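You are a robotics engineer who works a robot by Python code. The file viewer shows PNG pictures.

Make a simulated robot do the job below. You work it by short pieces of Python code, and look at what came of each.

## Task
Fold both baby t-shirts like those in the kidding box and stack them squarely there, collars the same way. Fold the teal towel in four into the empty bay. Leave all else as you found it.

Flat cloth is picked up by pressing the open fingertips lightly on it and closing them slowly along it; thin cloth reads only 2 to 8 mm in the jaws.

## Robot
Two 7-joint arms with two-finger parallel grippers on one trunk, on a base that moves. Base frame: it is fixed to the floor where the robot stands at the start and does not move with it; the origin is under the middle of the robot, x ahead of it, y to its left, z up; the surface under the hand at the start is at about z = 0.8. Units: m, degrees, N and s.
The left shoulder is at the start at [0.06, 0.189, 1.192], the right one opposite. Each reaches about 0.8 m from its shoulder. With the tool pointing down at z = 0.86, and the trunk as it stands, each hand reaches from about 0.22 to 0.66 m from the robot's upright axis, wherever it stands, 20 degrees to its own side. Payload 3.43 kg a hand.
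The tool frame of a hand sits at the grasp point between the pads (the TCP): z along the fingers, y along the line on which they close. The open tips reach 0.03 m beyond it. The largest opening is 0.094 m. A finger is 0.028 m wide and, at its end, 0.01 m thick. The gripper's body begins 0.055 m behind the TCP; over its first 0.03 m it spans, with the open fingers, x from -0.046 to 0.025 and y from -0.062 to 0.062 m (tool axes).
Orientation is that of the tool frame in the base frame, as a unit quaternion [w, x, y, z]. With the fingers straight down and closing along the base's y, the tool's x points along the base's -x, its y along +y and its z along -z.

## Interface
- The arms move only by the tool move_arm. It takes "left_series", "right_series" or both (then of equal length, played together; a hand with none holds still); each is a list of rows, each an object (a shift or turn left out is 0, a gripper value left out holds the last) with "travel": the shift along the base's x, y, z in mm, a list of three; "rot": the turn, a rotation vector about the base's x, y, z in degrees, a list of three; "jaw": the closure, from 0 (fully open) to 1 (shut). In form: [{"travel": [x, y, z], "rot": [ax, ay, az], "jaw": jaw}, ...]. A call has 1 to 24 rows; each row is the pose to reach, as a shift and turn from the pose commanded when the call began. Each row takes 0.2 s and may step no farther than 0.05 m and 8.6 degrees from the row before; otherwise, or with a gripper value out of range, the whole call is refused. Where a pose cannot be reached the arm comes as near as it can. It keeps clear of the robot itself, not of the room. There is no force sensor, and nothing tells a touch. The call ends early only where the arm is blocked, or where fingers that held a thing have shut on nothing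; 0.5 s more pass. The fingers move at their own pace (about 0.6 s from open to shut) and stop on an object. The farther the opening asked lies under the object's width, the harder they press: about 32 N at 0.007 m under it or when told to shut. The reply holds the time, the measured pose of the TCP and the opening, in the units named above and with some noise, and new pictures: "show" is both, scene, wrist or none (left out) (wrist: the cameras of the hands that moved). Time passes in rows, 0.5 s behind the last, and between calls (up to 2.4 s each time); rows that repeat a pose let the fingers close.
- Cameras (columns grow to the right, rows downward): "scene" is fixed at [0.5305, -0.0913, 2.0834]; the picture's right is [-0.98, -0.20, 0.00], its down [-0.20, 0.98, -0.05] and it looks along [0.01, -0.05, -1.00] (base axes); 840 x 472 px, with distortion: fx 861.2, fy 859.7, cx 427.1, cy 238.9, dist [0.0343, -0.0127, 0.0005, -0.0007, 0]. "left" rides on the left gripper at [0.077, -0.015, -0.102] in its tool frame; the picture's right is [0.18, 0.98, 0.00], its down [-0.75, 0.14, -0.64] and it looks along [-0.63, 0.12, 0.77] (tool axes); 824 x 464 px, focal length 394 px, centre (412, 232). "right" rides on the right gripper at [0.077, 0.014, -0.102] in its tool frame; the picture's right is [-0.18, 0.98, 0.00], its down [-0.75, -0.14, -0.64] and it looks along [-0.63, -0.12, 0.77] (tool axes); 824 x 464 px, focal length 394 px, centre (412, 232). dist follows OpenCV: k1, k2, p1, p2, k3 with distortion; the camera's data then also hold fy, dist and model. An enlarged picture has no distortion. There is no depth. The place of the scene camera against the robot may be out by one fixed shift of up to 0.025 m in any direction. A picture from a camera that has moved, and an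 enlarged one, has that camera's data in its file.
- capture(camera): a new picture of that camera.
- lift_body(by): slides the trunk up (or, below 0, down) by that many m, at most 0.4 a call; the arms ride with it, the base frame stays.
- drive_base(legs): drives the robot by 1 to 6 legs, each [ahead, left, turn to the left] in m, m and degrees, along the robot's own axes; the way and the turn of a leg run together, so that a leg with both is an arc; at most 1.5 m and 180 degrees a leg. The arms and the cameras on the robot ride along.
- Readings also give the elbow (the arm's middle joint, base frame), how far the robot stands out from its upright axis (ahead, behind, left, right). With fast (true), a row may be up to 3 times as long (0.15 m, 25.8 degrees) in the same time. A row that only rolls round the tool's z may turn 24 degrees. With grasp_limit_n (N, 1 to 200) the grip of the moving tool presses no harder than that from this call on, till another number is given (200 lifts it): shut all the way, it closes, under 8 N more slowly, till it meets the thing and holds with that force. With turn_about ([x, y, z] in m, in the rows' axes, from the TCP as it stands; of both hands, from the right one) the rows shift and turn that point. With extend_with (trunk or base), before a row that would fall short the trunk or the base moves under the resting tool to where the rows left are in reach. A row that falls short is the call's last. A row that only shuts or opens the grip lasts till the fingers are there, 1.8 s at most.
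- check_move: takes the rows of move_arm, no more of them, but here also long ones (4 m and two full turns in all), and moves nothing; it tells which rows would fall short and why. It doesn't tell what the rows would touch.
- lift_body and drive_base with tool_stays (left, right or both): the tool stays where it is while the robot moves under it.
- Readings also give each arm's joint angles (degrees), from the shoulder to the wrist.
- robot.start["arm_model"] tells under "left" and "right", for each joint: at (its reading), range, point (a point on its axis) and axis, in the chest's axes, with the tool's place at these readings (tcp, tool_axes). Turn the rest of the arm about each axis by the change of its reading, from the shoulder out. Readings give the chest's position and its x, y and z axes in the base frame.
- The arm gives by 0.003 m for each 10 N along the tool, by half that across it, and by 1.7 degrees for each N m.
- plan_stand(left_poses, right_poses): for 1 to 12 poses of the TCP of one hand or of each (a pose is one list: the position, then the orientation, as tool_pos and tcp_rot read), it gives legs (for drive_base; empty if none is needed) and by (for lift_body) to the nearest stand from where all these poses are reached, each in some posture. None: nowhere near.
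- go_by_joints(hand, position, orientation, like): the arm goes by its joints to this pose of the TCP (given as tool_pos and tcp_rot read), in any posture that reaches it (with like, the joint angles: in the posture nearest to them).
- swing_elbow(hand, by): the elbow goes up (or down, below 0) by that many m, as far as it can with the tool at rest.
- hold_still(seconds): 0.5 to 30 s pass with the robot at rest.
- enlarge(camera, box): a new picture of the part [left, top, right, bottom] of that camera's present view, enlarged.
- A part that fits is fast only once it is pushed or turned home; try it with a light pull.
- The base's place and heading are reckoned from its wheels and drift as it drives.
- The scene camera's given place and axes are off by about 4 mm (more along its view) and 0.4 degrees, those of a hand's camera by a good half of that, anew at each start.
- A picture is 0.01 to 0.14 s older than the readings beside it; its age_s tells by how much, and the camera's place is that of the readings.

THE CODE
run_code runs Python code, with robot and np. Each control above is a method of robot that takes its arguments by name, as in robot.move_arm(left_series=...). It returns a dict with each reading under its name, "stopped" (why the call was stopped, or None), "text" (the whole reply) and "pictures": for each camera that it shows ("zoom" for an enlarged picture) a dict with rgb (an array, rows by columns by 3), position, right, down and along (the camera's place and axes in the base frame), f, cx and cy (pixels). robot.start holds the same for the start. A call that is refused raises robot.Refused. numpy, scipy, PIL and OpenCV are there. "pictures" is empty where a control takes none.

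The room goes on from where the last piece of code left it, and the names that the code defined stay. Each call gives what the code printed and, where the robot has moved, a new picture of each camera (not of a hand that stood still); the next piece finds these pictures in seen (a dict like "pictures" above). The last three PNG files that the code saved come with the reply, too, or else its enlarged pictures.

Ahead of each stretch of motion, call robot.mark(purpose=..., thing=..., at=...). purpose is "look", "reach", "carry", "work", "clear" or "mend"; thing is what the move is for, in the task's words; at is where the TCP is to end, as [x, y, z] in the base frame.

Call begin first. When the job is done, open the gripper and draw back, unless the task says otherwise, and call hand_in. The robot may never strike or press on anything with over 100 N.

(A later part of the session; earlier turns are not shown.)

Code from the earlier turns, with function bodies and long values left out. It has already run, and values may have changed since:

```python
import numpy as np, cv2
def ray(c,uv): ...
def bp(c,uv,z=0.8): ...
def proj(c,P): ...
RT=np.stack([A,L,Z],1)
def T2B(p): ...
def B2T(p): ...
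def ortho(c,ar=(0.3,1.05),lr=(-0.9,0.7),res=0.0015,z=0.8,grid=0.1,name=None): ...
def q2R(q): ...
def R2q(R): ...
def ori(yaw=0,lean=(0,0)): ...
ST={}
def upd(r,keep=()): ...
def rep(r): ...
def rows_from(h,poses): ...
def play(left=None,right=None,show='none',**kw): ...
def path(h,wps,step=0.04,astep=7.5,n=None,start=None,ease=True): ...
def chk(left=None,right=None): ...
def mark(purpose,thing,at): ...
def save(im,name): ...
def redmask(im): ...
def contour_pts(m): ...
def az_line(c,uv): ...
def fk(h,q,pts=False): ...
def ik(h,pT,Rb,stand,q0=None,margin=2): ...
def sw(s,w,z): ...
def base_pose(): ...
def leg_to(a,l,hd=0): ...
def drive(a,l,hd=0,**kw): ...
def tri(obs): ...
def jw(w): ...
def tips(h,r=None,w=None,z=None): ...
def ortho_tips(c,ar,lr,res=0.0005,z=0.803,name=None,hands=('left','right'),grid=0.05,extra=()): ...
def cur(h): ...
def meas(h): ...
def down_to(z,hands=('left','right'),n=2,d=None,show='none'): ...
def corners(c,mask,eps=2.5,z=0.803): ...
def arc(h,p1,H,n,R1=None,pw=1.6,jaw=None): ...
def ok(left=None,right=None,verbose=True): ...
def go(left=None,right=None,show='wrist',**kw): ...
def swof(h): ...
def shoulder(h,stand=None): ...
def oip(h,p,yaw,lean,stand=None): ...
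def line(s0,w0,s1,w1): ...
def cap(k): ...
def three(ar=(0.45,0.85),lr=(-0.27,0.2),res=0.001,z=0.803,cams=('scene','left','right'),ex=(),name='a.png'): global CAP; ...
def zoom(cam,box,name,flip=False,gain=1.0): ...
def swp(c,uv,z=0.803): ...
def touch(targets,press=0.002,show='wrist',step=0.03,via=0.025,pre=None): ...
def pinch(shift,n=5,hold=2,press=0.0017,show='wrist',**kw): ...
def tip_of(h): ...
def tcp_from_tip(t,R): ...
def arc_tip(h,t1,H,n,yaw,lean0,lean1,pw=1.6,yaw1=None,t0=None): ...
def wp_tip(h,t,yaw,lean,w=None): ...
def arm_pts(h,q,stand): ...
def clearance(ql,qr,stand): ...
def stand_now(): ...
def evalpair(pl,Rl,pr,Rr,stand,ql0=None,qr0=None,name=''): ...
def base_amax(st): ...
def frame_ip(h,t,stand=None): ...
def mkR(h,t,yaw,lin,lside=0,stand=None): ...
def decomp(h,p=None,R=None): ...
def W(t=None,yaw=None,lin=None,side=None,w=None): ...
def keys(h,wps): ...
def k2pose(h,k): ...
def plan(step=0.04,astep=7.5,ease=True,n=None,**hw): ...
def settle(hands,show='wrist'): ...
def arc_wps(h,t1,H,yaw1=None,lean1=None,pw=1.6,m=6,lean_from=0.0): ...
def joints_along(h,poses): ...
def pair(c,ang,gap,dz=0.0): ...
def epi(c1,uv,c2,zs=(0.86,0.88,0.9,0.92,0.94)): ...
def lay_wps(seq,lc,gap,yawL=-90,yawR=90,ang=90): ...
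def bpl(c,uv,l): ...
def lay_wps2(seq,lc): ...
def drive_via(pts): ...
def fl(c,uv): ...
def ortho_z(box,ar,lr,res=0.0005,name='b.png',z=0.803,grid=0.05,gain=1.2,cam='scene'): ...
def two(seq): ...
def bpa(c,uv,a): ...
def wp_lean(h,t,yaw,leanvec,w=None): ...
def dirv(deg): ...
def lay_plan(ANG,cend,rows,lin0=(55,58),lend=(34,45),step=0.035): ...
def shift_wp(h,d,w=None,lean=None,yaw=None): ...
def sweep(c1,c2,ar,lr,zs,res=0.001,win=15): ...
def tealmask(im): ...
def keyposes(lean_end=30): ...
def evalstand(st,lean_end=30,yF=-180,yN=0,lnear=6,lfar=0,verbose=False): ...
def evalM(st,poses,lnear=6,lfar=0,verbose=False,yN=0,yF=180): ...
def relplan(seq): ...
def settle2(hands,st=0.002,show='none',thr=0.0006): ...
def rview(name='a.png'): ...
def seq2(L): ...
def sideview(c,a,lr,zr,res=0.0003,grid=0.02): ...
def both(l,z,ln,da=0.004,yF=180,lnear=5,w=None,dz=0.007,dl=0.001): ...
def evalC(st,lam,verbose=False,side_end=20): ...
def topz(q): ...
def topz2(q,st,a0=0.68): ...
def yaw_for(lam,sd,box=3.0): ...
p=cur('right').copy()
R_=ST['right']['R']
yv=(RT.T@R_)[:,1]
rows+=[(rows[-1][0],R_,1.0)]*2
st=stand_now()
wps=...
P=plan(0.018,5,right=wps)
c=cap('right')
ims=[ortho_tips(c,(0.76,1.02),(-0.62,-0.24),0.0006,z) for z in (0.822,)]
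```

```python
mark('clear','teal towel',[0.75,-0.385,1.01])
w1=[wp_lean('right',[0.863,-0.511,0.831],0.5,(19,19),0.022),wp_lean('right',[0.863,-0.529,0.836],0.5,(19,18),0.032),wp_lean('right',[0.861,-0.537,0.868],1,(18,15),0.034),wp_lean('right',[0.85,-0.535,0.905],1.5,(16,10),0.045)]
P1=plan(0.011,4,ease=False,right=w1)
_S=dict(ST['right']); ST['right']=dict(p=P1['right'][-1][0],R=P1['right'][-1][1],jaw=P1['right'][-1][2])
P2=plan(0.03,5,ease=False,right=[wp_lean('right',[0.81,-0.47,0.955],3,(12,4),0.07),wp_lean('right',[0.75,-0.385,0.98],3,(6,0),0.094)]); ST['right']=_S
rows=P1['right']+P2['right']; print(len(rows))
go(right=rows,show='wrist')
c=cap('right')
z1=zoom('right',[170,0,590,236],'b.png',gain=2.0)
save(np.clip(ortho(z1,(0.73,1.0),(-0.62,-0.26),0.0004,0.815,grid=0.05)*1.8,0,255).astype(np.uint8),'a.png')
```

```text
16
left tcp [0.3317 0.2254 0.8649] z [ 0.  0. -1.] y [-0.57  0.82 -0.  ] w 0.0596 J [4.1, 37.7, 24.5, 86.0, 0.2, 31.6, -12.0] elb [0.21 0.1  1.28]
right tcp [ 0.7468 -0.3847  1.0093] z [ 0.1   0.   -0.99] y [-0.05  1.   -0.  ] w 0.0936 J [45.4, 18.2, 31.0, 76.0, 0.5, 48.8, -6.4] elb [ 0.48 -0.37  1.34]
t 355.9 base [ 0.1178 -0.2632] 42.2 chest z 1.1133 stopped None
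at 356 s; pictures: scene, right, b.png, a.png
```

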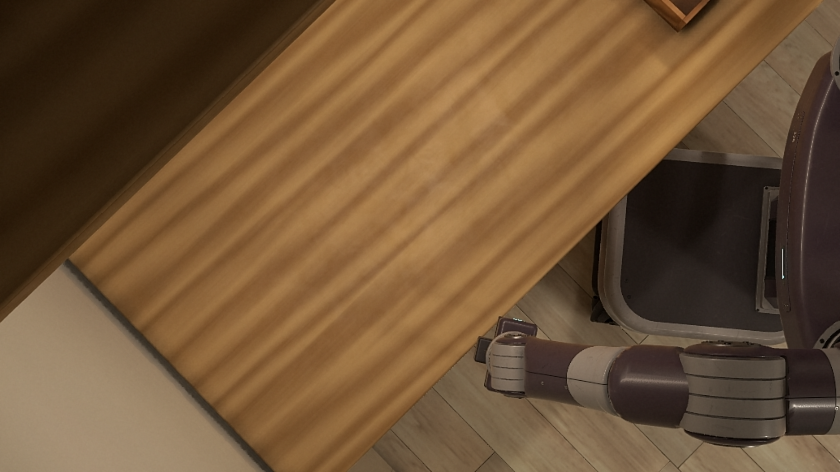

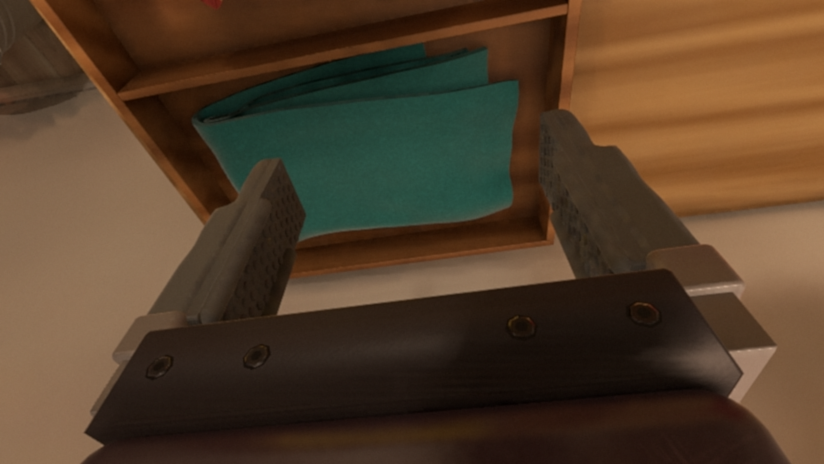

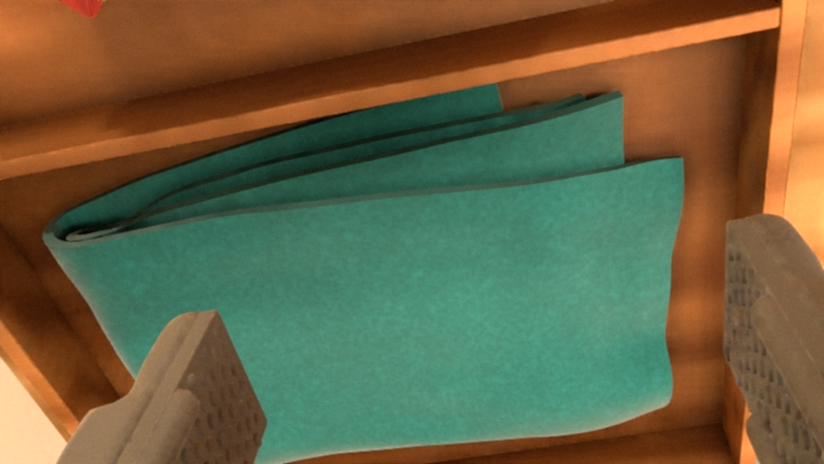

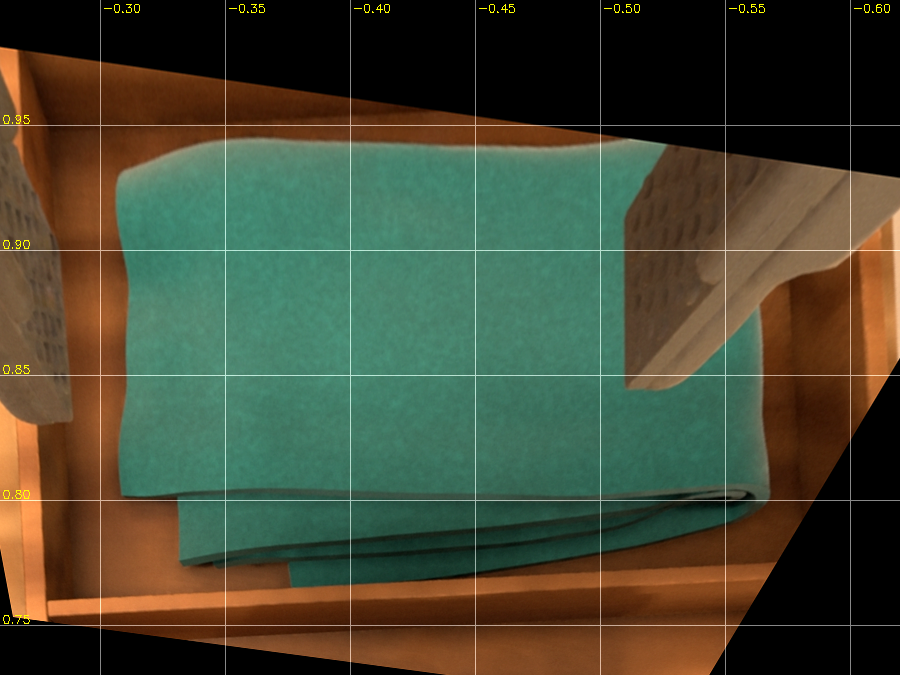

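```python
def pt(c,uv,z): return np.round(B2T(bp(c,uv,z)[0]),4)
for name,uv,z in (('L1',(683,158),0.813),('L2',(622,94),0.812),('L3',(583,96),0.808),('L4 edge',(500,100),0.805),('far corner',(672,395),0.82),('fold',(43,238),0.818)): print(name,pt(z1,uv,z))
for dz in (0,0.03,0.06):
    for lam in (19,23,27):
        st=stand_now(); st=st[:3]+(st[3]+dz,); q=ST['r']['right_joint angles']; out=[]
        for t,ln in [((0.862,-0.52,0.93),(lam-2,3)),((0.858,-0.55,1.04),(lam,-4)),((0.858,-0.51,1.025),(lam,-4)),((0.858,-0.42,0.91),(20,-12)),((0.856,-0.36,0.832),(19,-19))]:
            R=ori(yaw_for(*ln),ln); p=np.array(t)-0.03*(RT.T@R)[:,2]
            q,e1,e2=ik('right',p,R,st,q); out.append((topz2(q,st),int(q[5]),round(float(max(e1,e2)),1)))
        print(dz,lam,out)
z2=zoom('right',[400,20,560,110],'a.png',gain=2.4)
z3=zoom('right',[400,130,580,231],'b.png',gain=2.4)
```

```text
L1 [ 0.8034 -0.3077  0.813 ]
L2 [ 0.7764 -0.3312  0.812 ]
L3 [ 0.7768 -0.345   0.808 ]
L4 edge [ 0.7753 -0.3756  0.805 ]
far corner [ 0.9202 -0.3071  0.82  ]
fold [ 0.7996 -0.5652  0.818 ]
0 19 [(1.283, 47, 0.0), (1.34, 52, 0.1), (1.336, 48, 0.0), (1.299, 28, 0.0), (1.241, 31, 0.0)]
0 23 [(1.274, 41, 0.0), (1.33, 48, 0.0), (1.323, 44, 0.0), (1.273, 34, 0.0), (1.216, 37, 0.0)]
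0 27 [(1.252, 35, 0.0), (1.324, 42, 0.0), (1.315, 37, 0.0), (1.27, 34, 0.0), (1.214, 37, 0.0)]
0.03 19 [(1.296, 44, 0.0), (1.344, 51, 0.0), (1.339, 46, 0.0), (1.287, 31, 0.0), (1.223, 35, 0.0)]
0.03 23 [(1.29, 37, 0.0), (1.34, 44, 0.0), (1.333, 40, 0.0), (1.286, 31, 0.0), (1.221, 35, 0.0)]
0.03 27 [(1.273, 32, 0.0), (1.332, 38, 0.0), (1.324, 33, 0.0), (1.283, 32, 0.0), (1.219, 36, 0.0)]
0.06 19 [(1.308, 41, 0.0), (1.355, 47, 0.0), (1.355, 42, 0.0), (1.298, 28, 0.0), (1.227, 34, 0.0)]
0.06 23 [(1.303, 35, 0.0), (1.349, 40, 0.0), (1.343, 36, 0.0), (1.296, 29, 0.0), (1.226, 35, 0.0)]
0.06 27 [(1.29, 29, 0.0), (1.34, 34, 0.0), (1.333, 30, 0.0), (1.293, 30, 0.0), (1.223, 35, 0.0)]
at 356 s; pictures: a.png, b.png
```

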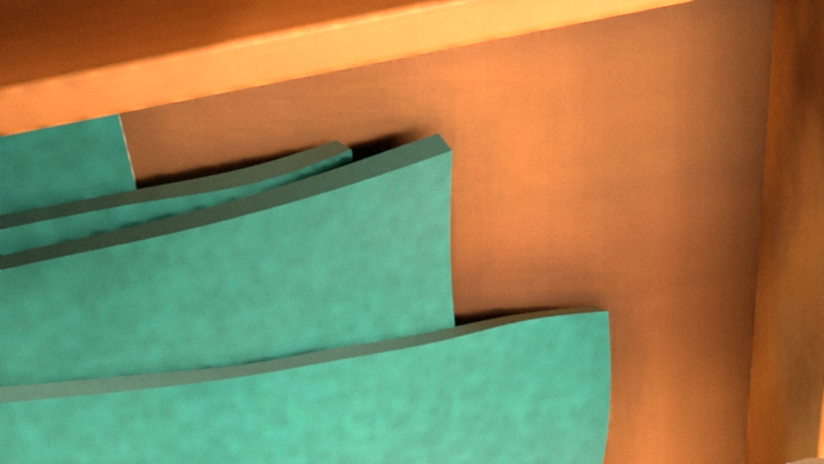

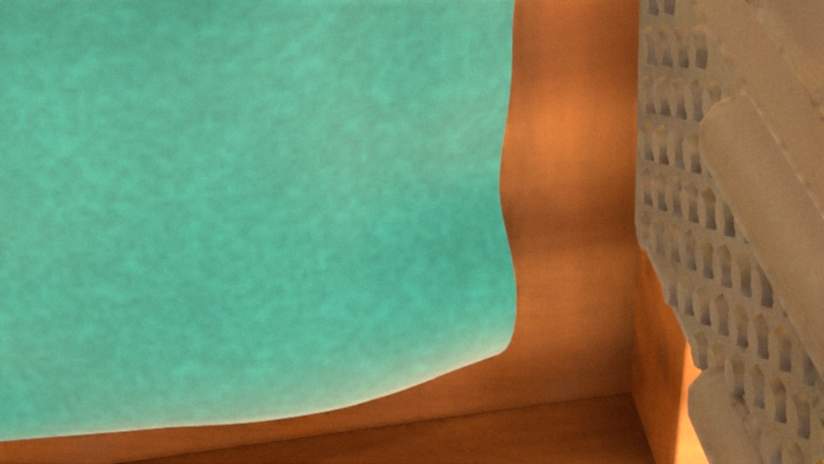

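```python
mark('mend','teal towel',[0.80,-0.32,0.838])
ln=(10,-13); y_=yaw_for(*ln); print(y_)
P=plan(0.028,5,right=[wp_lean('right',[0.80,-0.345,0.91],3,(8,-7),0.03),wp_lean('right',[0.826,-0.323,0.86],y_,ln,0.0),wp_lean('right',[0.828,-0.3205,0.816],y_,ln,0.0)])
print(np.round(joints_along('right',P['right'])[-1]))
go(**P,show='wrist')
c=cap('right'); save(np.clip(c['rgb']*1.9,0,255).astype(np.uint8),'b.png')
ims=[ortho_tips(c,(0.75,0.93),(-0.40,-0.25),0.0004,z) for z in (0.843,0.808)]
save(np.clip(np.hstack(ims)*1.9,0,255).astype(np.uint8),'a.png')
```

```text
4.0
[ 31.  52.  29.  51. -22.  42.  23.]
left tcp [0.3318 0.2256 0.8648] z [ 0.  0. -1.] y [-0.57  0.82 -0.  ] w 0.0596 J [4.1, 37.6, 24.6, 86.1, 0.2, 31.5, -12.0] elb [0.21 0.1  1.28]
right tcp [ 0.8237 -0.3135  0.8443] z [ 0.17 -0.22 -0.96] y [-0.05  0.97 -0.23] w 0.0 J [31.7, 50.8, 29.9, 53.0, -22.1, 40.8, 22.7] elb [ 0.57 -0.31  1.2 ]
t 357.8 base [ 0.1178 -0.2632] 42.2 chest z 1.1131 stopped None
at 358 s; pictures: scene, right, b.png, a.png
```

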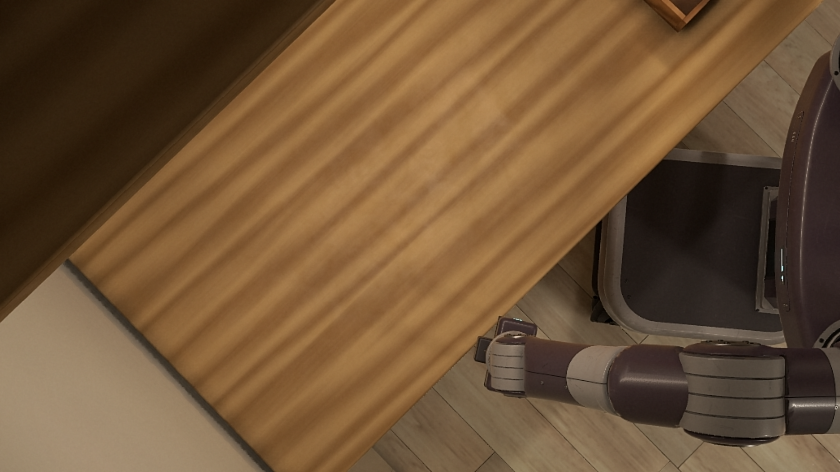

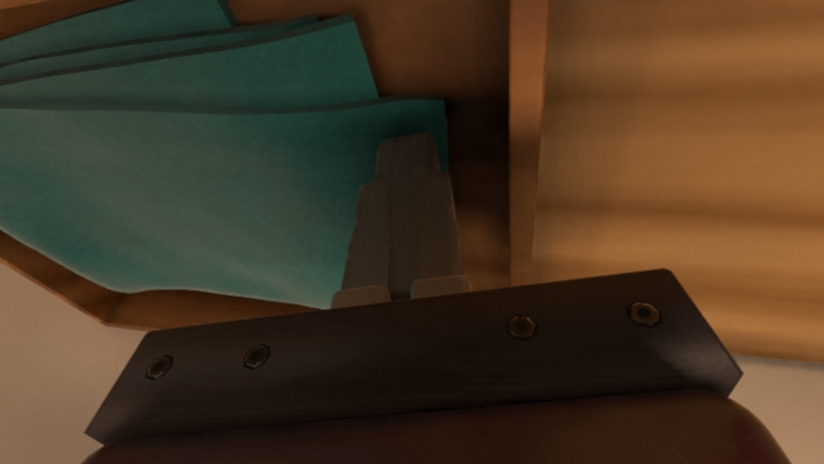

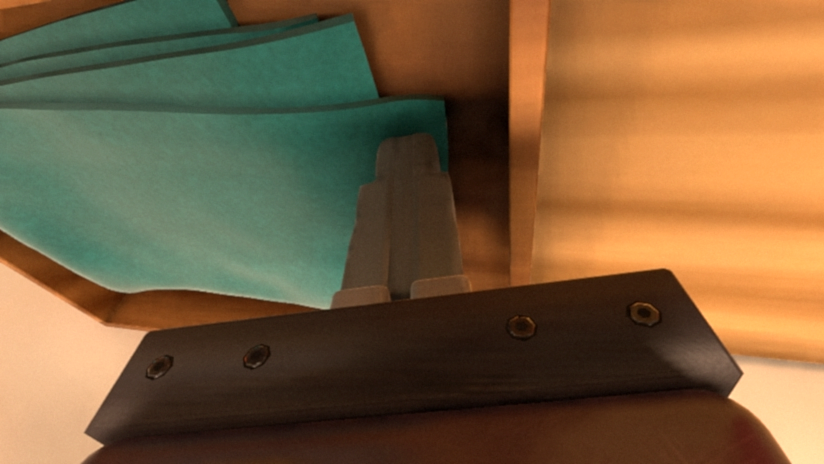

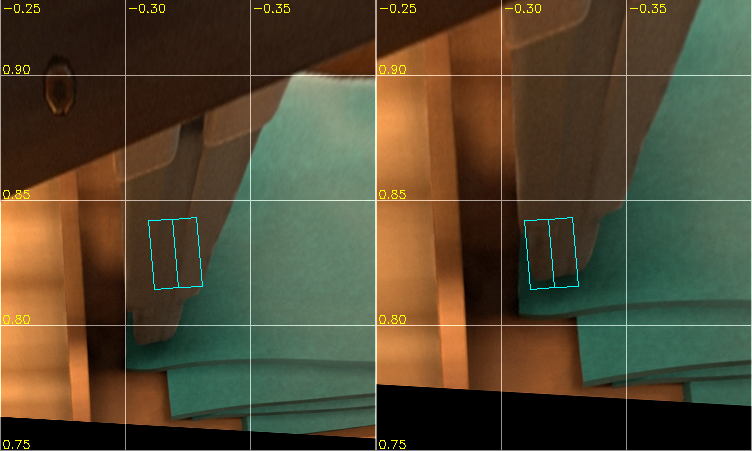

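```python
R_=ST['right']['R']
play(right=[(T2B(cur('right')+[0,0.002,-0.004]),R_,1.0),(T2B(cur('right')+[0,0.002,-0.008]),R_,1.0)])
settle2(('right',),st=0.002,thr=0.0005)
p=cur('right').copy(); p[2]=meas('right')[2]-0.0012
rows=[(T2B(p+np.array([-0.025,-0.007,0])*u),R_,1.0) for u in (0.15,0.4,0.65,0.87,1.0)]
go(right=rows,show='wrist')
c=cap('right'); save(np.clip(c['rgb']*1.9,0,255).astype(np.uint8),'b.png')
ims=[ortho_tips(c,(0.73,0.93),(-0.48,-0.25),0.0004,z) for z in (0.808,)]
save(np.clip(np.hstack(ims)*1.9,0,255).astype(np.uint8),'a.png')
```

```text
give {'right': 0.0014} {'right': 0.8068}
left tcp [0.3314 0.2257 0.8647] z [ 0.  0. -1.] y [-0.57  0.82 -0.  ] w 0.0596 J [4.1, 37.7, 24.5, 86.0, 0.2, 31.6, -12.0] elb [0.21 0.1  1.28]
right tcp [ 0.7989 -0.3182  0.8381] z [ 0.17 -0.22 -0.96] y [-0.05  0.97 -0.23] w 0.0 J [31.7, 45.5, 34.8, 58.6, -25.1, 36.1, 26.3] elb [ 0.56 -0.31  1.22]
t 360.1 base [ 0.1178 -0.2632] 42.2 chest z 1.1134 stopped None
at 360 s; pictures: scene, right, b.png, a.png
```

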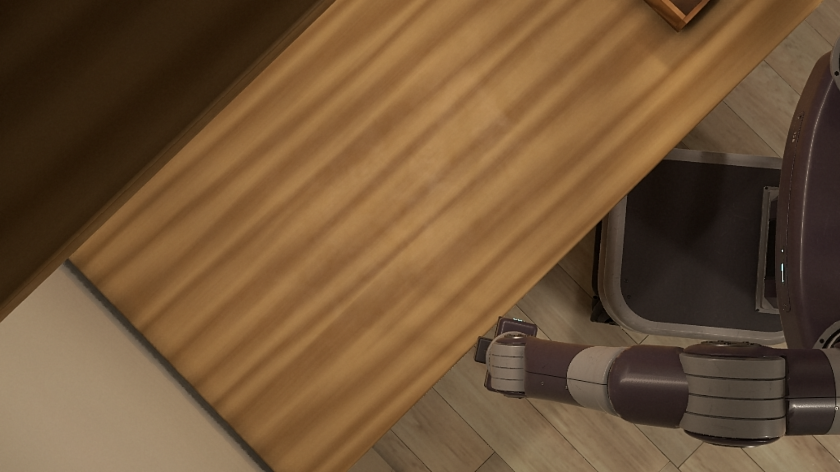

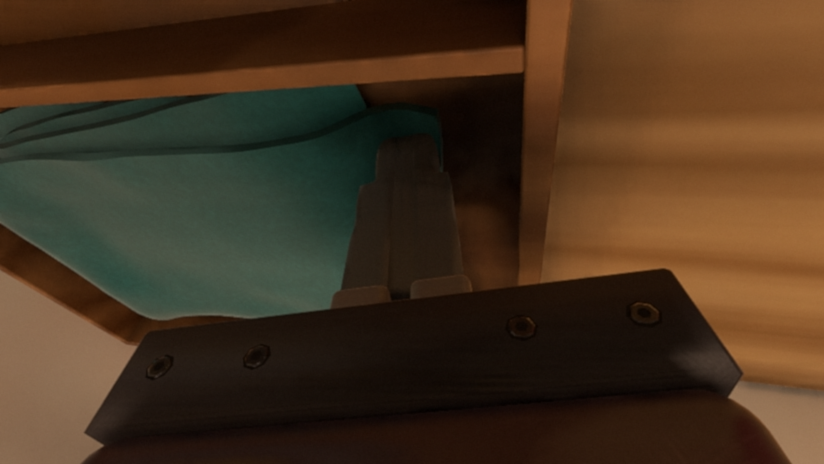

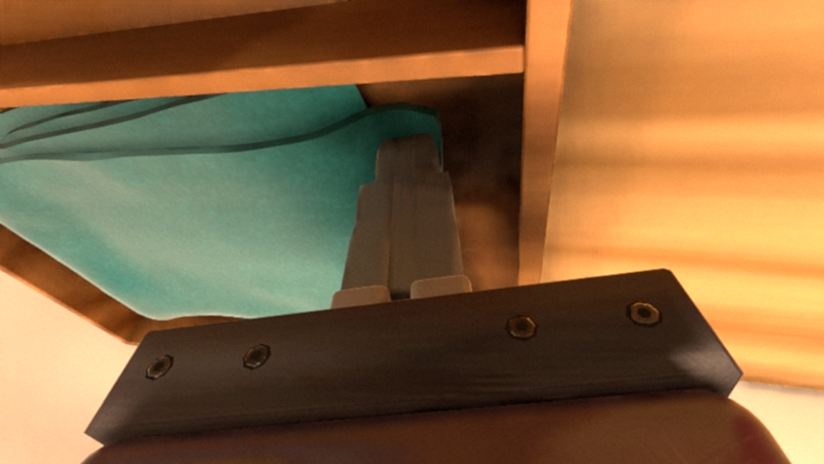

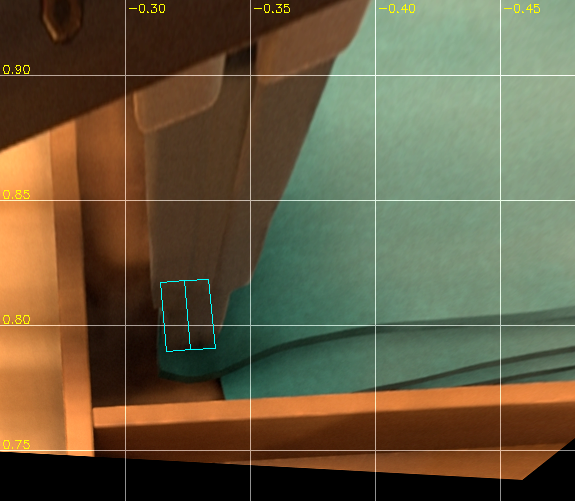

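```python
P=plan(0.03,5,right=[wp_lean('right',[0.805,-0.328,0.84],4,(10,-11),0.0),wp_lean('right',[0.812,-0.37,0.91],3,(6,-4),0.05),wp_lean('right',[0.81,-0.42,0.945],3,(4,0),0.094)])
print(np.round(joints_along('right',P['right'])[-1]))
go(**P,show='wrist')
c=cap('right')
z1=zoom('right',[130,0,690,315],'b.png',gain=2.0)
save(np.clip(ortho(z1,(0.73,1.0),(-0.62,-0.26),0.0004,0.813,grid=0.05)*1.8,0,255).astype(np.uint8),'a.png')
```

```text
[ 49.  54. -10.  79.   0.  53. -10.]
left tcp [0.3318 0.2252 0.865 ] z [ 0.  0. -1.] y [-0.57  0.82 -0.  ] w 0.0596 J [4.1, 37.7, 24.5, 86.0, 0.2, 31.6, -12.0] elb [0.21 0.1  1.28]
right tcp [ 0.8085 -0.4206  0.9744] z [ 0.07  0.01 -1.  ] y [-0.05  1.    0.  ] w 0.094 J [49.1, 38.0, 22.9, 59.1, 1.1, 56.0, -10.4] elb [ 0.54 -0.39  1.29]
t 361.7 base [ 0.1178 -0.2632] 42.2 chest z 1.1131 stopped None
at 362 s; pictures: scene, right, b.png, a.png
```

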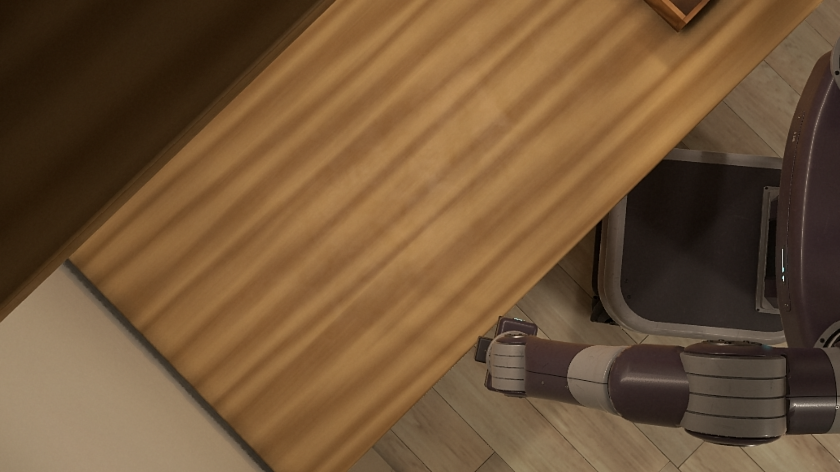

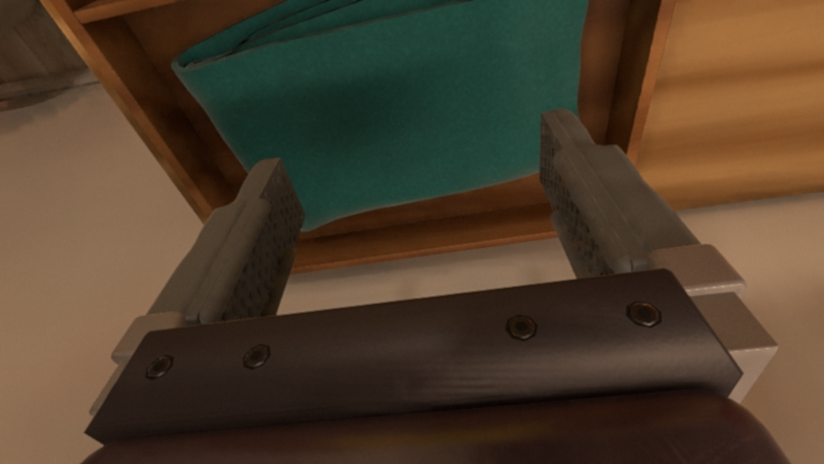

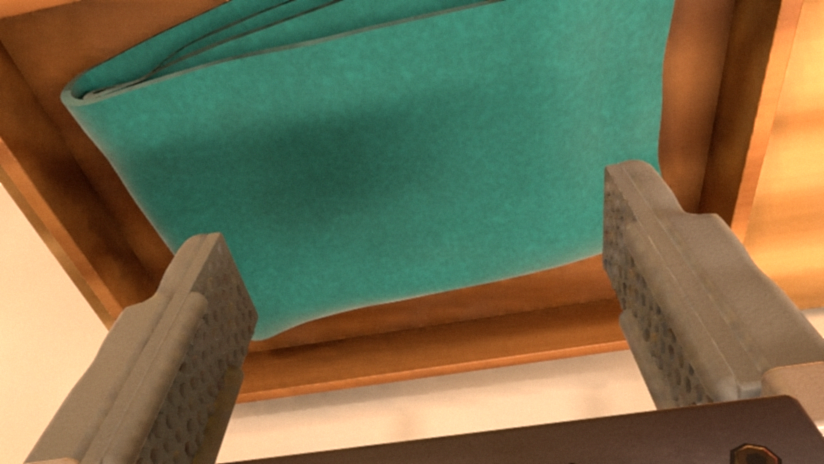

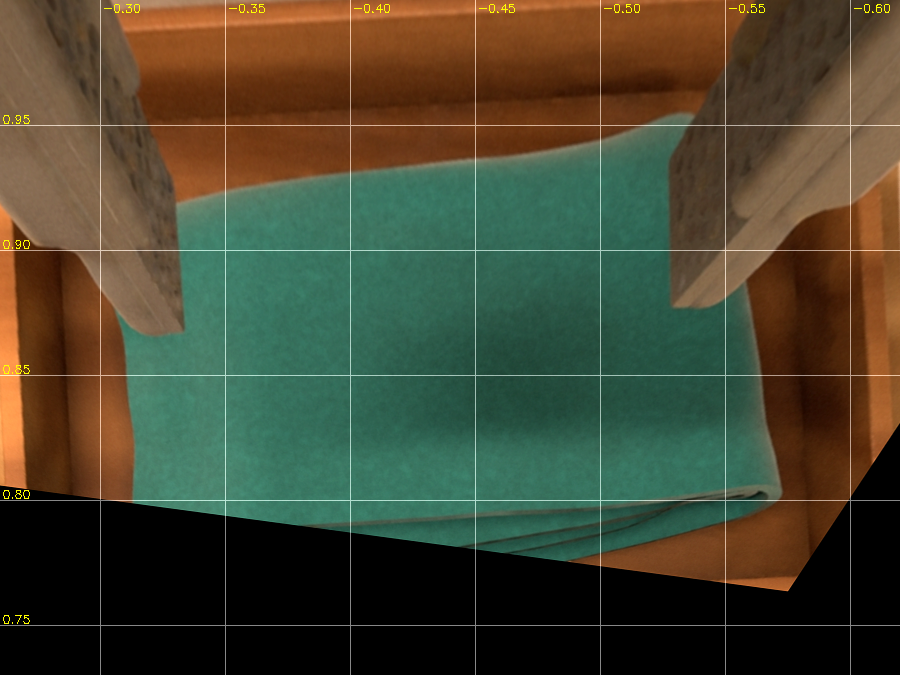

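```python
mark('mend','teal towel',[0.864,-0.525,0.842])
P=plan(0.03,5,right=[wp_lean('right',[0.85,-0.50,0.905],5,(14,0),0.062),wp_lean('right',[0.871,-0.531,0.865],6,(19,0),0.052),wp_lean('right',[0.872,-0.532,0.848],6,(19,0),0.052)])
print(np.round(joints_along('right',P['right'])[-1]))
go(**P,show='wrist')
c=cap('right'); save(np.clip(c['rgb']*1.9,0,255).astype(np.uint8),'b.png')
ims=[ortho_tips(c,(0.79,0.99),(-0.62,-0.46),0.0004,z) for z in (0.843,0.82,0.803)]
save(np.clip(np.hstack(ims)*1.9,0,255).astype(np.uint8),'a.png')
```

```text
[ 61.  58.  19.  50.  10.  36. -31.]
left tcp [0.3317 0.2255 0.8649] z [ 0.  0. -1.] y [-0.57  0.82 -0.  ] w 0.0596 J [4.2, 37.7, 24.5, 85.9, 0.2, 31.6, -12.1] elb [0.21 0.1  1.28]
right tcp [ 0.8621 -0.5323  0.8753] z [ 0.32  0.01 -0.95] y [-0.1   0.99 -0.02] w 0.0522 J [61.2, 54.8, 24.0, 47.2, 10.7, 36.7, -32.3] elb [ 0.57 -0.46  1.2 ]
t 363.3 base [ 0.1178 -0.2632] 42.2 chest z 1.1131 stopped None
at 363 s; pictures: scene, right, b.png, a.png
```

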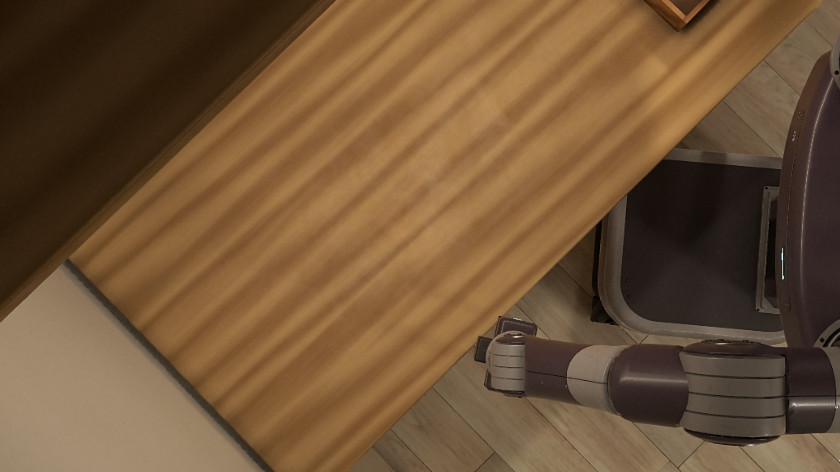

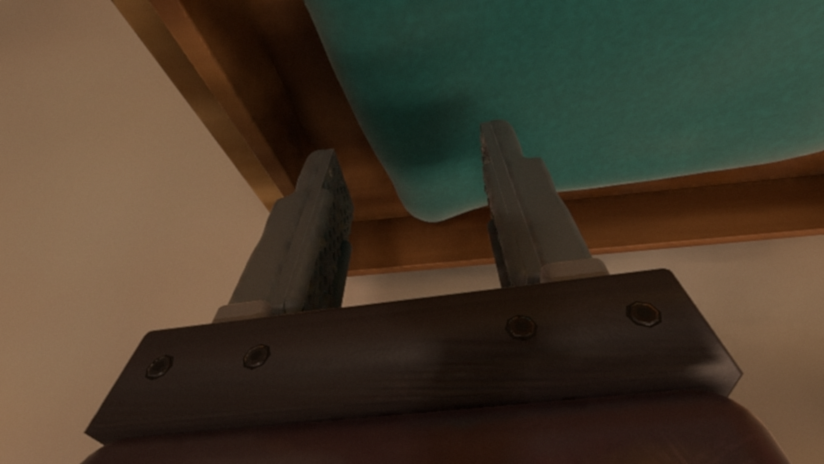

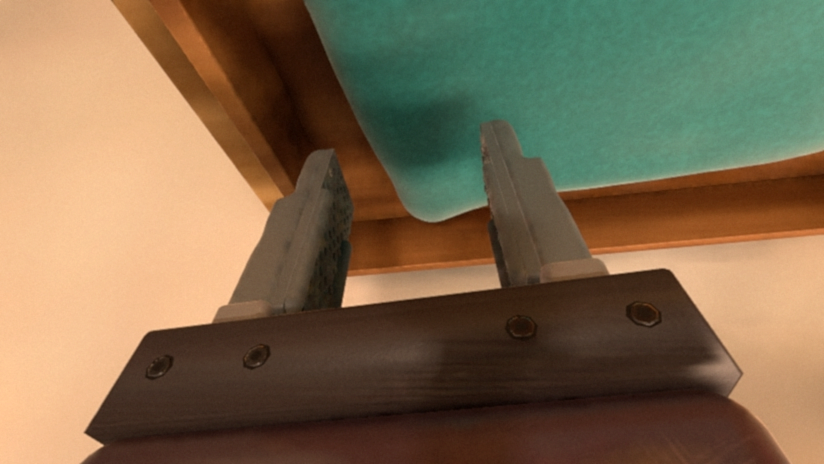

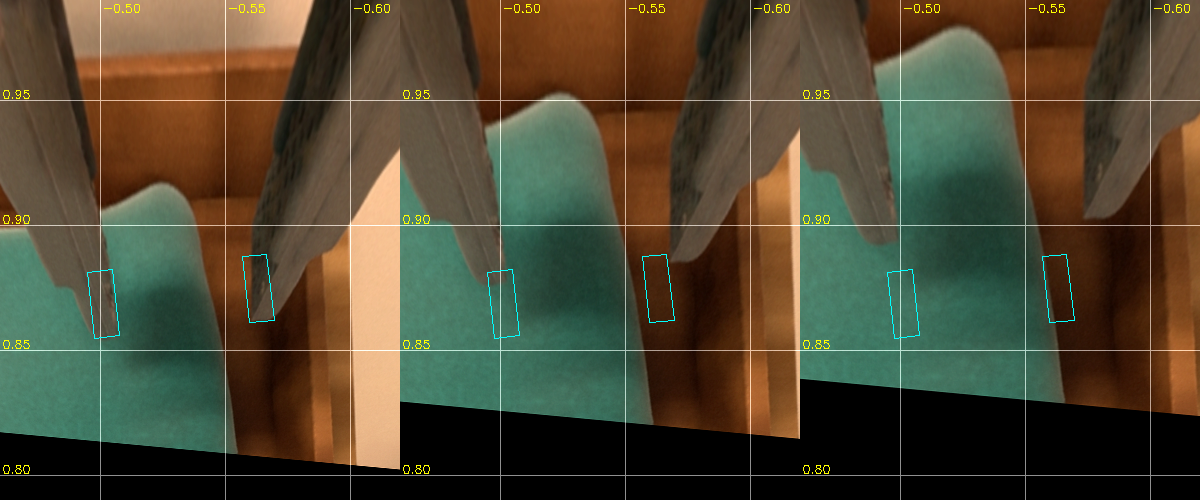

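```python
P=plan(0.012,4,right=[wp_lean('right',[0.871,-0.5305,0.832],6,(19,6),0.052),wp_lean('right',[0.871,-0.530,0.817],5.5,(19,7),0.052),wp_lean('right',[0.871,-0.524,0.8128],5,(19,12),0.052)])
go(**P,show='none'); print(meas('right')-cur('right'))
settle2(('right',),st=0.002,thr=0.0004)
zr=zoom('right',[180,20,630,273],'a.png',gain=2.0)
p=cur('right').copy(); p[2]=meas('right')[2]-0.001; R_=ST['right']['R']; yv=(RT.T@R_)[:,1]; print(yv)
rows=[]
for w in (0.046,0.040,0.034,0.028,0.022,0.016):
    d=0.45*(0.052-w)*yv; d[2]*=0.7; rows.append((T2B(p+d),R_,jw(w)))
rows+=[(rows[-1][0],R_,1.0)]*2
r=go(right=rows,show='wrist')
zr=zoom('right',[180,0,630,253],'b.png',gain=2.0)
```

```text
left tcp [0.3317 0.2253 0.865 ] z [ 0.  0. -1.] y [-0.57  0.82 -0.  ] w 0.0596 J [4.1, 37.8, 24.5, 85.9, 0.2, 31.7, -12.1] elb [0.21 0.1  1.28]
right tcp [ 0.8616 -0.5312  0.841 ] z [ 0.33  0.21 -0.92] y [-0.12  0.98  0.18] w 0.0518 J [65.1, 64.2, 21.5, 39.8, 27.1, 44.3, -45.8] elb [ 0.57 -0.48  1.16]
t 364.5 base [ 0.1178 -0.2632] 42.2 chest z 1.1131 stopped None
[ 0.0003 -0.0011  0.0005]
give {'right': 0.0005} {'right': 0.8105}
[-0.1166  0.9776  0.1752]
left tcp [0.3317 0.2259 0.8654] z [ 0.  0. -1.] y [-0.57  0.82 -0.  ] w 0.0596 J [4.1, 37.8, 24.4, 85.8, 0.2, 31.8, -12.0] elb [0.21 0.1  1.28]
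right tcp [ 0.8599 -0.5156  0.8437] z [ 0.33  0.22 -0.92] y [-0.12  0.98  0.19] w 0.0152 J [63.9, 61.7, 23.3, 42.0, 28.3, 42.9, -45.8] elb [ 0.57 -0.47  1.17]
t 366.8 base [ 0.1178 -0.2632] 42.2 chest z 1.1131 stopped None
at 367 s; pictures: scene, right, a.png, b.png
```

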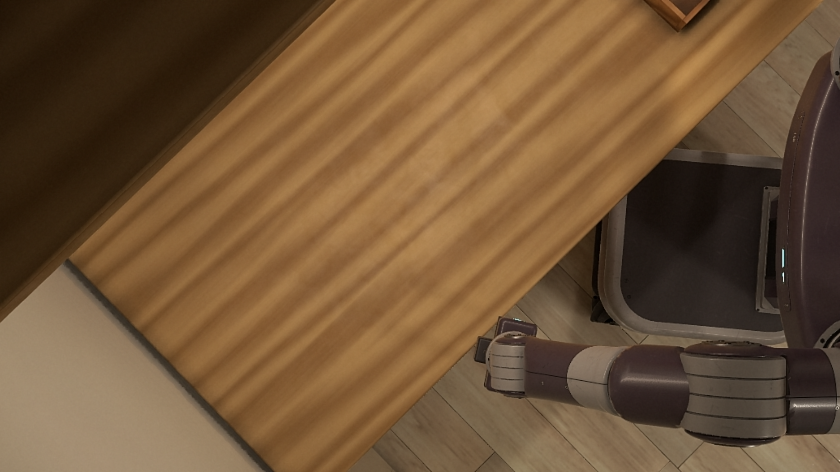

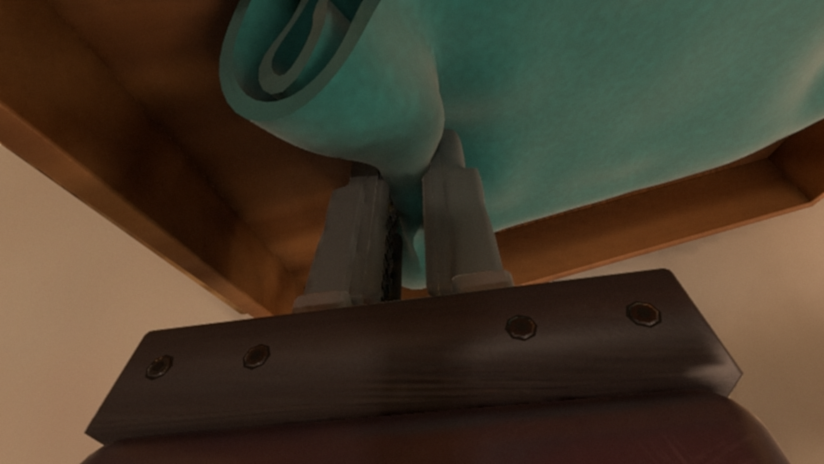

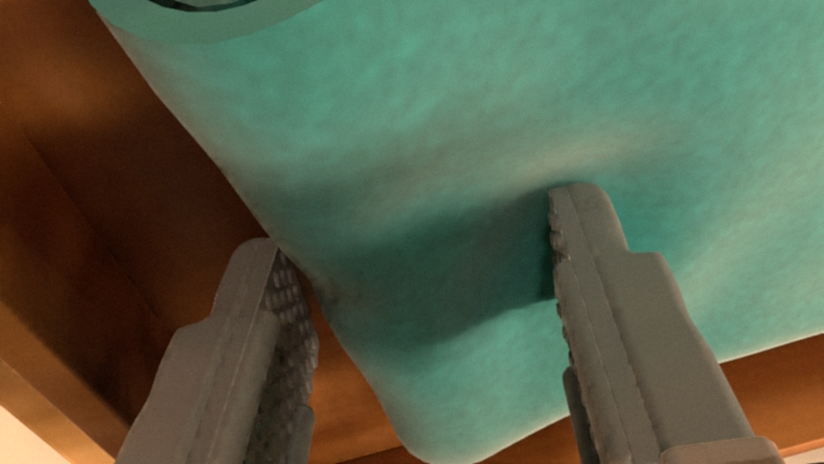

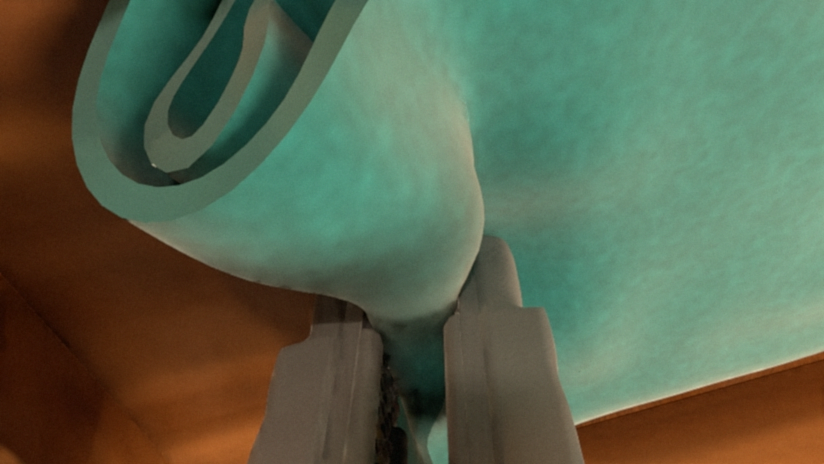

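```python
wps=[wp_lean('right',[0.867,-0.505,0.875],4,(19,9)),wp_lean('right',[0.863,-0.518,0.955],3.5,(21,4)),wp_lean('right',[0.858,-0.538,1.015],3.5,(23,0)),wp_lean('right',[0.856,-0.548,1.04],3.5,(24,-3))]
P=plan(0.02,5,right=wps); print(len(P['right']))
st=stand_now(); print(max(topz2(q,st) for q in joints_along('right',P['right'])))
go(**P,show='wrist')
c=cap('right'); save(np.clip(c['rgb']*1.7,0,255).astype(np.uint8),'b.png')
```

```text
12
1.329
left tcp [0.3319 0.2257 0.8655] z [ 0.  0. -1.] y [-0.57  0.82 -0.  ] w 0.0596 J [4.1, 37.8, 24.4, 85.8, 0.2, 31.8, -12.0] elb [0.21 0.1  1.28]
right tcp [ 0.8439 -0.5465  1.0666] z [ 0.41 -0.04 -0.91] y [-0.04  1.   -0.07] w 0.0144 J [62.9, 32.4, 20.7, 57.0, 8.2, 46.6, -28.3] elb [ 0.51 -0.44  1.32]
t 369.6 base [ 0.1178 -0.2632] 42.2 chest z 1.1131 stopped None
at 370 s; pictures: scene, right, b.png
```

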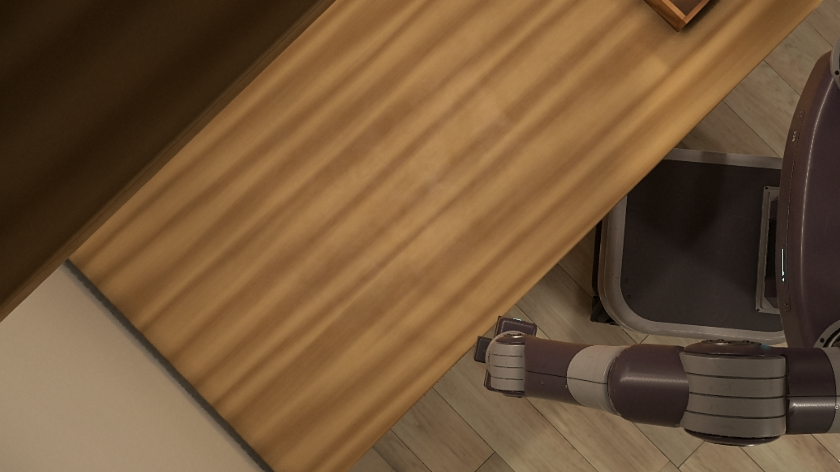

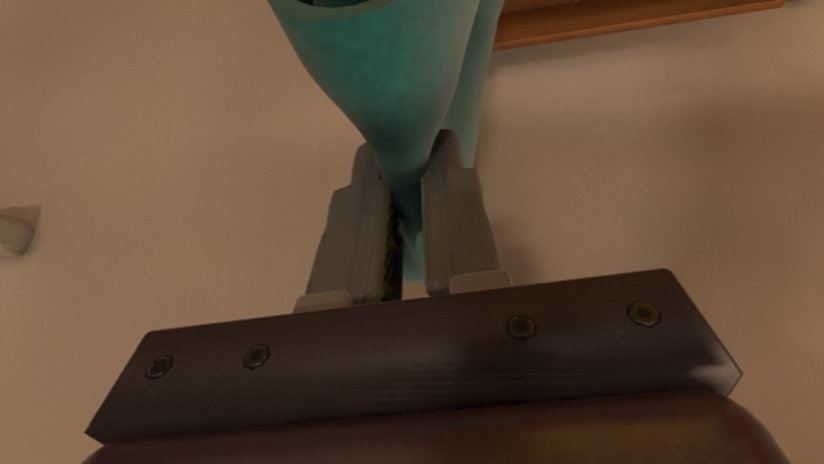

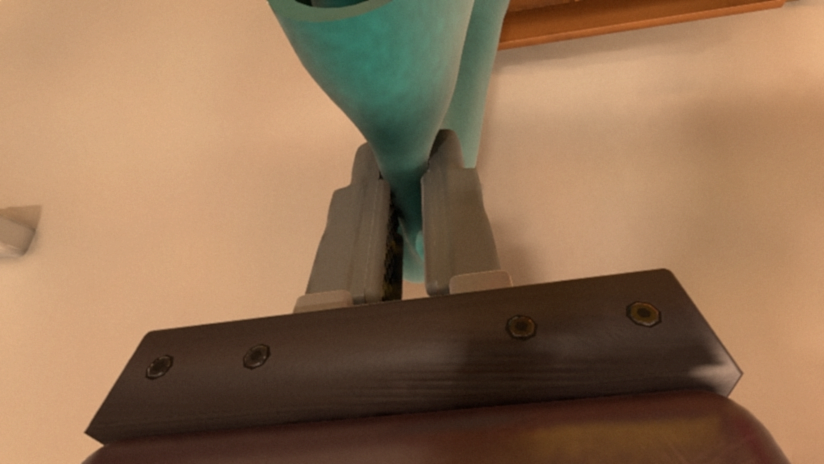

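```python
c=cap('right'); save(np.clip(c['rgb']*1.7,0,255).astype(np.uint8),'c.png')
L=[([0.858,-0.532,1.022],(23,-4)),([0.859,-0.505,0.99],(21,-5)),([0.859,-0.465,0.95],(20,-8)),([0.858,-0.42,0.905],(19,-12)),([0.857,-0.385,0.868],(19,-16)),([0.856,-0.362,0.834],(19,-19))]
wps=[wp_lean('right',t,yaw_for(*ln),ln) for t,ln in L]
P=plan(0.018,5,right=wps); print(len(P['right']))
go(**P,show='wrist')
c=cap('right'); save(np.clip(c['rgb']*1.9,0,255).astype(np.uint8),'b.png')
ims=[ortho_tips(c,(0.74,1.02),(-0.62,-0.24),0.0006,z) for z in (0.822,)]
save(np.clip(np.vstack(ims)*1.9,0,255).astype(np.uint8),'a.png')
```

```text
16
left tcp [0.332  0.2258 0.8654] z [ 0.  0. -1.] y [-0.57  0.82 -0.  ] w 0.0596 J [4.1, 37.6, 24.5, 86.0, 0.2, 31.7, -12.0] elb [0.21 0.1  1.28]
right tcp [ 0.8465 -0.3525  0.8599] z [ 0.32 -0.31 -0.89] y [-0.05  0.94 -0.35] w 0.0141 J [33.8, 46.6, 35.4, 52.7, -38.7, 34.8, 32.7] elb [ 0.56 -0.32  1.21]
t 375.5 base [ 0.1178 -0.2632] 42.2 chest z 1.1133 stopped None
at 376 s; pictures: scene, right, c.png, b.png, a.png
```

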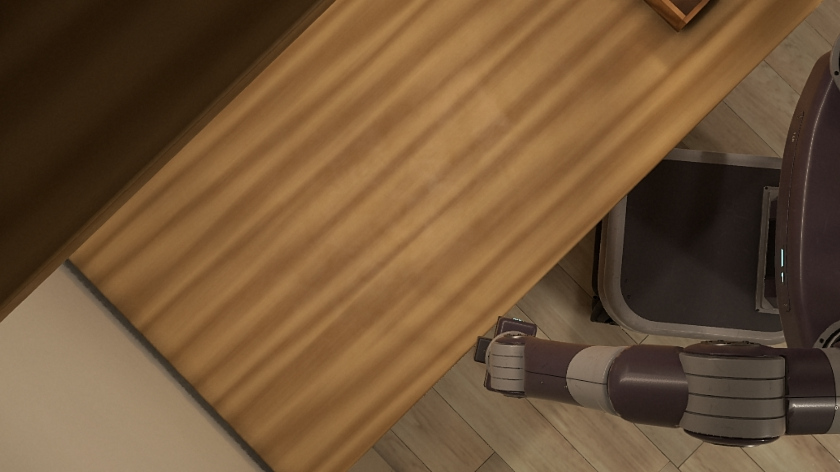

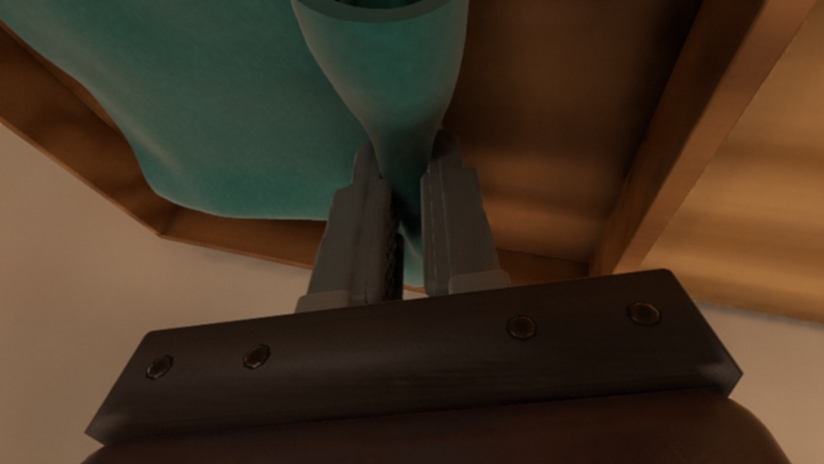

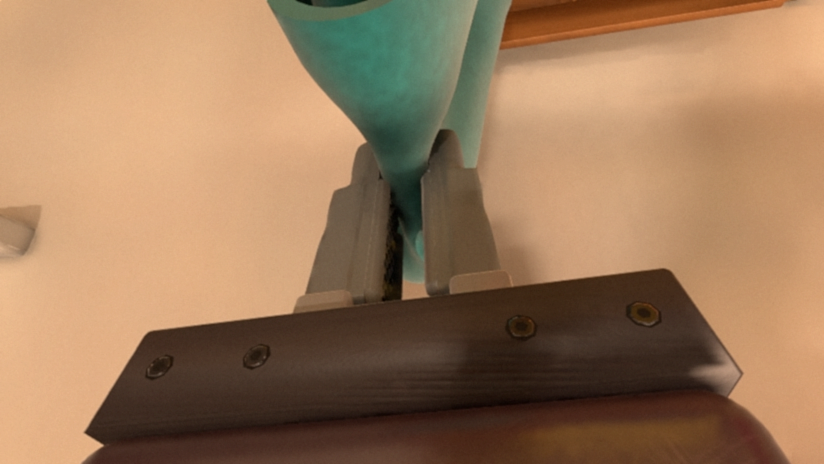

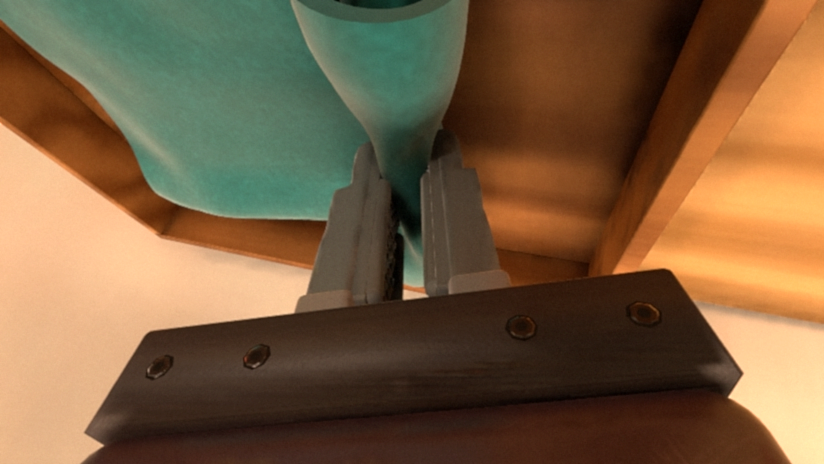

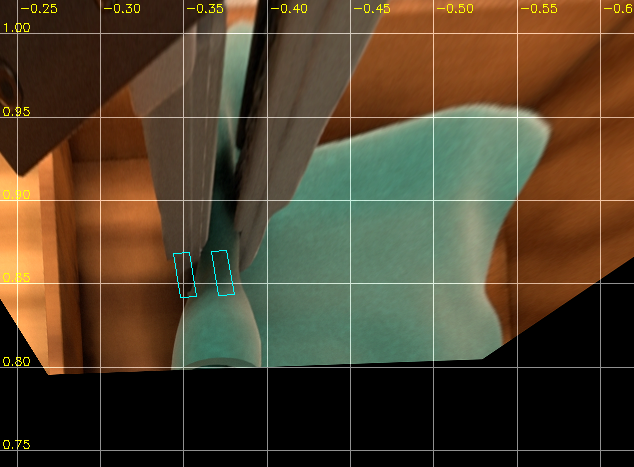

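```python
mark('clear','teal towel',[0.75,-0.47,1.01])
def wq(t,ln,w=None): return wp_lean('right',t,yaw_for(*ln),ln,w)
w1=[wq([0.856,-0.355,0.832],(19,-19),0.0),wq([0.856,-0.351,0.832],(19,-19),0.026),wq([0.856,-0.336,0.837],(19,-18),0.034),wq([0.854,-0.330,0.869],(18,-15),0.036),wq([0.845,-0.333,0.906],(16,-10),0.045)]
P1=plan(0.011,4,ease=False,right=w1)
_S=dict(ST['right']); ST['right']=dict(p=P1['right'][-1][0],R=P1['right'][-1][1],jaw=P1['right'][-1][2])
P2=plan(0.03,5,ease=False,right=[wq([0.81,-0.39,0.955],(12,-4),0.07),wq([0.76,-0.47,0.98],(6,0),0.094)]); ST['right']=_S
rows=P1['right']+P2['right']; print(len(rows))
go(right=rows,show='wrist')
c=cap('right')
z1=zoom('right',[260,0,700,248],'b.png',gain=2.0)
save(np.clip(ortho(z1,(0.73,1.0),(-0.62,-0.26),0.0004,0.815,grid=0.05)*1.8,0,255).astype(np.uint8),'a.png')
```

```text
17
left tcp [0.3321 0.226  0.8653] z [ 0.  0. -1.] y [-0.57  0.82 -0.  ] w 0.0596 J [4.1, 37.8, 24.4, 85.8, 0.2, 31.8, -12.0] elb [0.21 0.1  1.28]
right tcp [ 0.7571 -0.47    1.0094] z [ 0.11  0.01 -0.99] y [-0.06  1.    0.  ] w 0.094 J [56.3, 23.5, 27.9, 71.1, 2.6, 51.7, -18.7] elb [ 0.49 -0.41  1.33]
t 379.5 base [ 0.1178 -0.2632] 42.2 chest z 1.1134 stopped None
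at 379 s; pictures: scene, right, b.png, a.png
```

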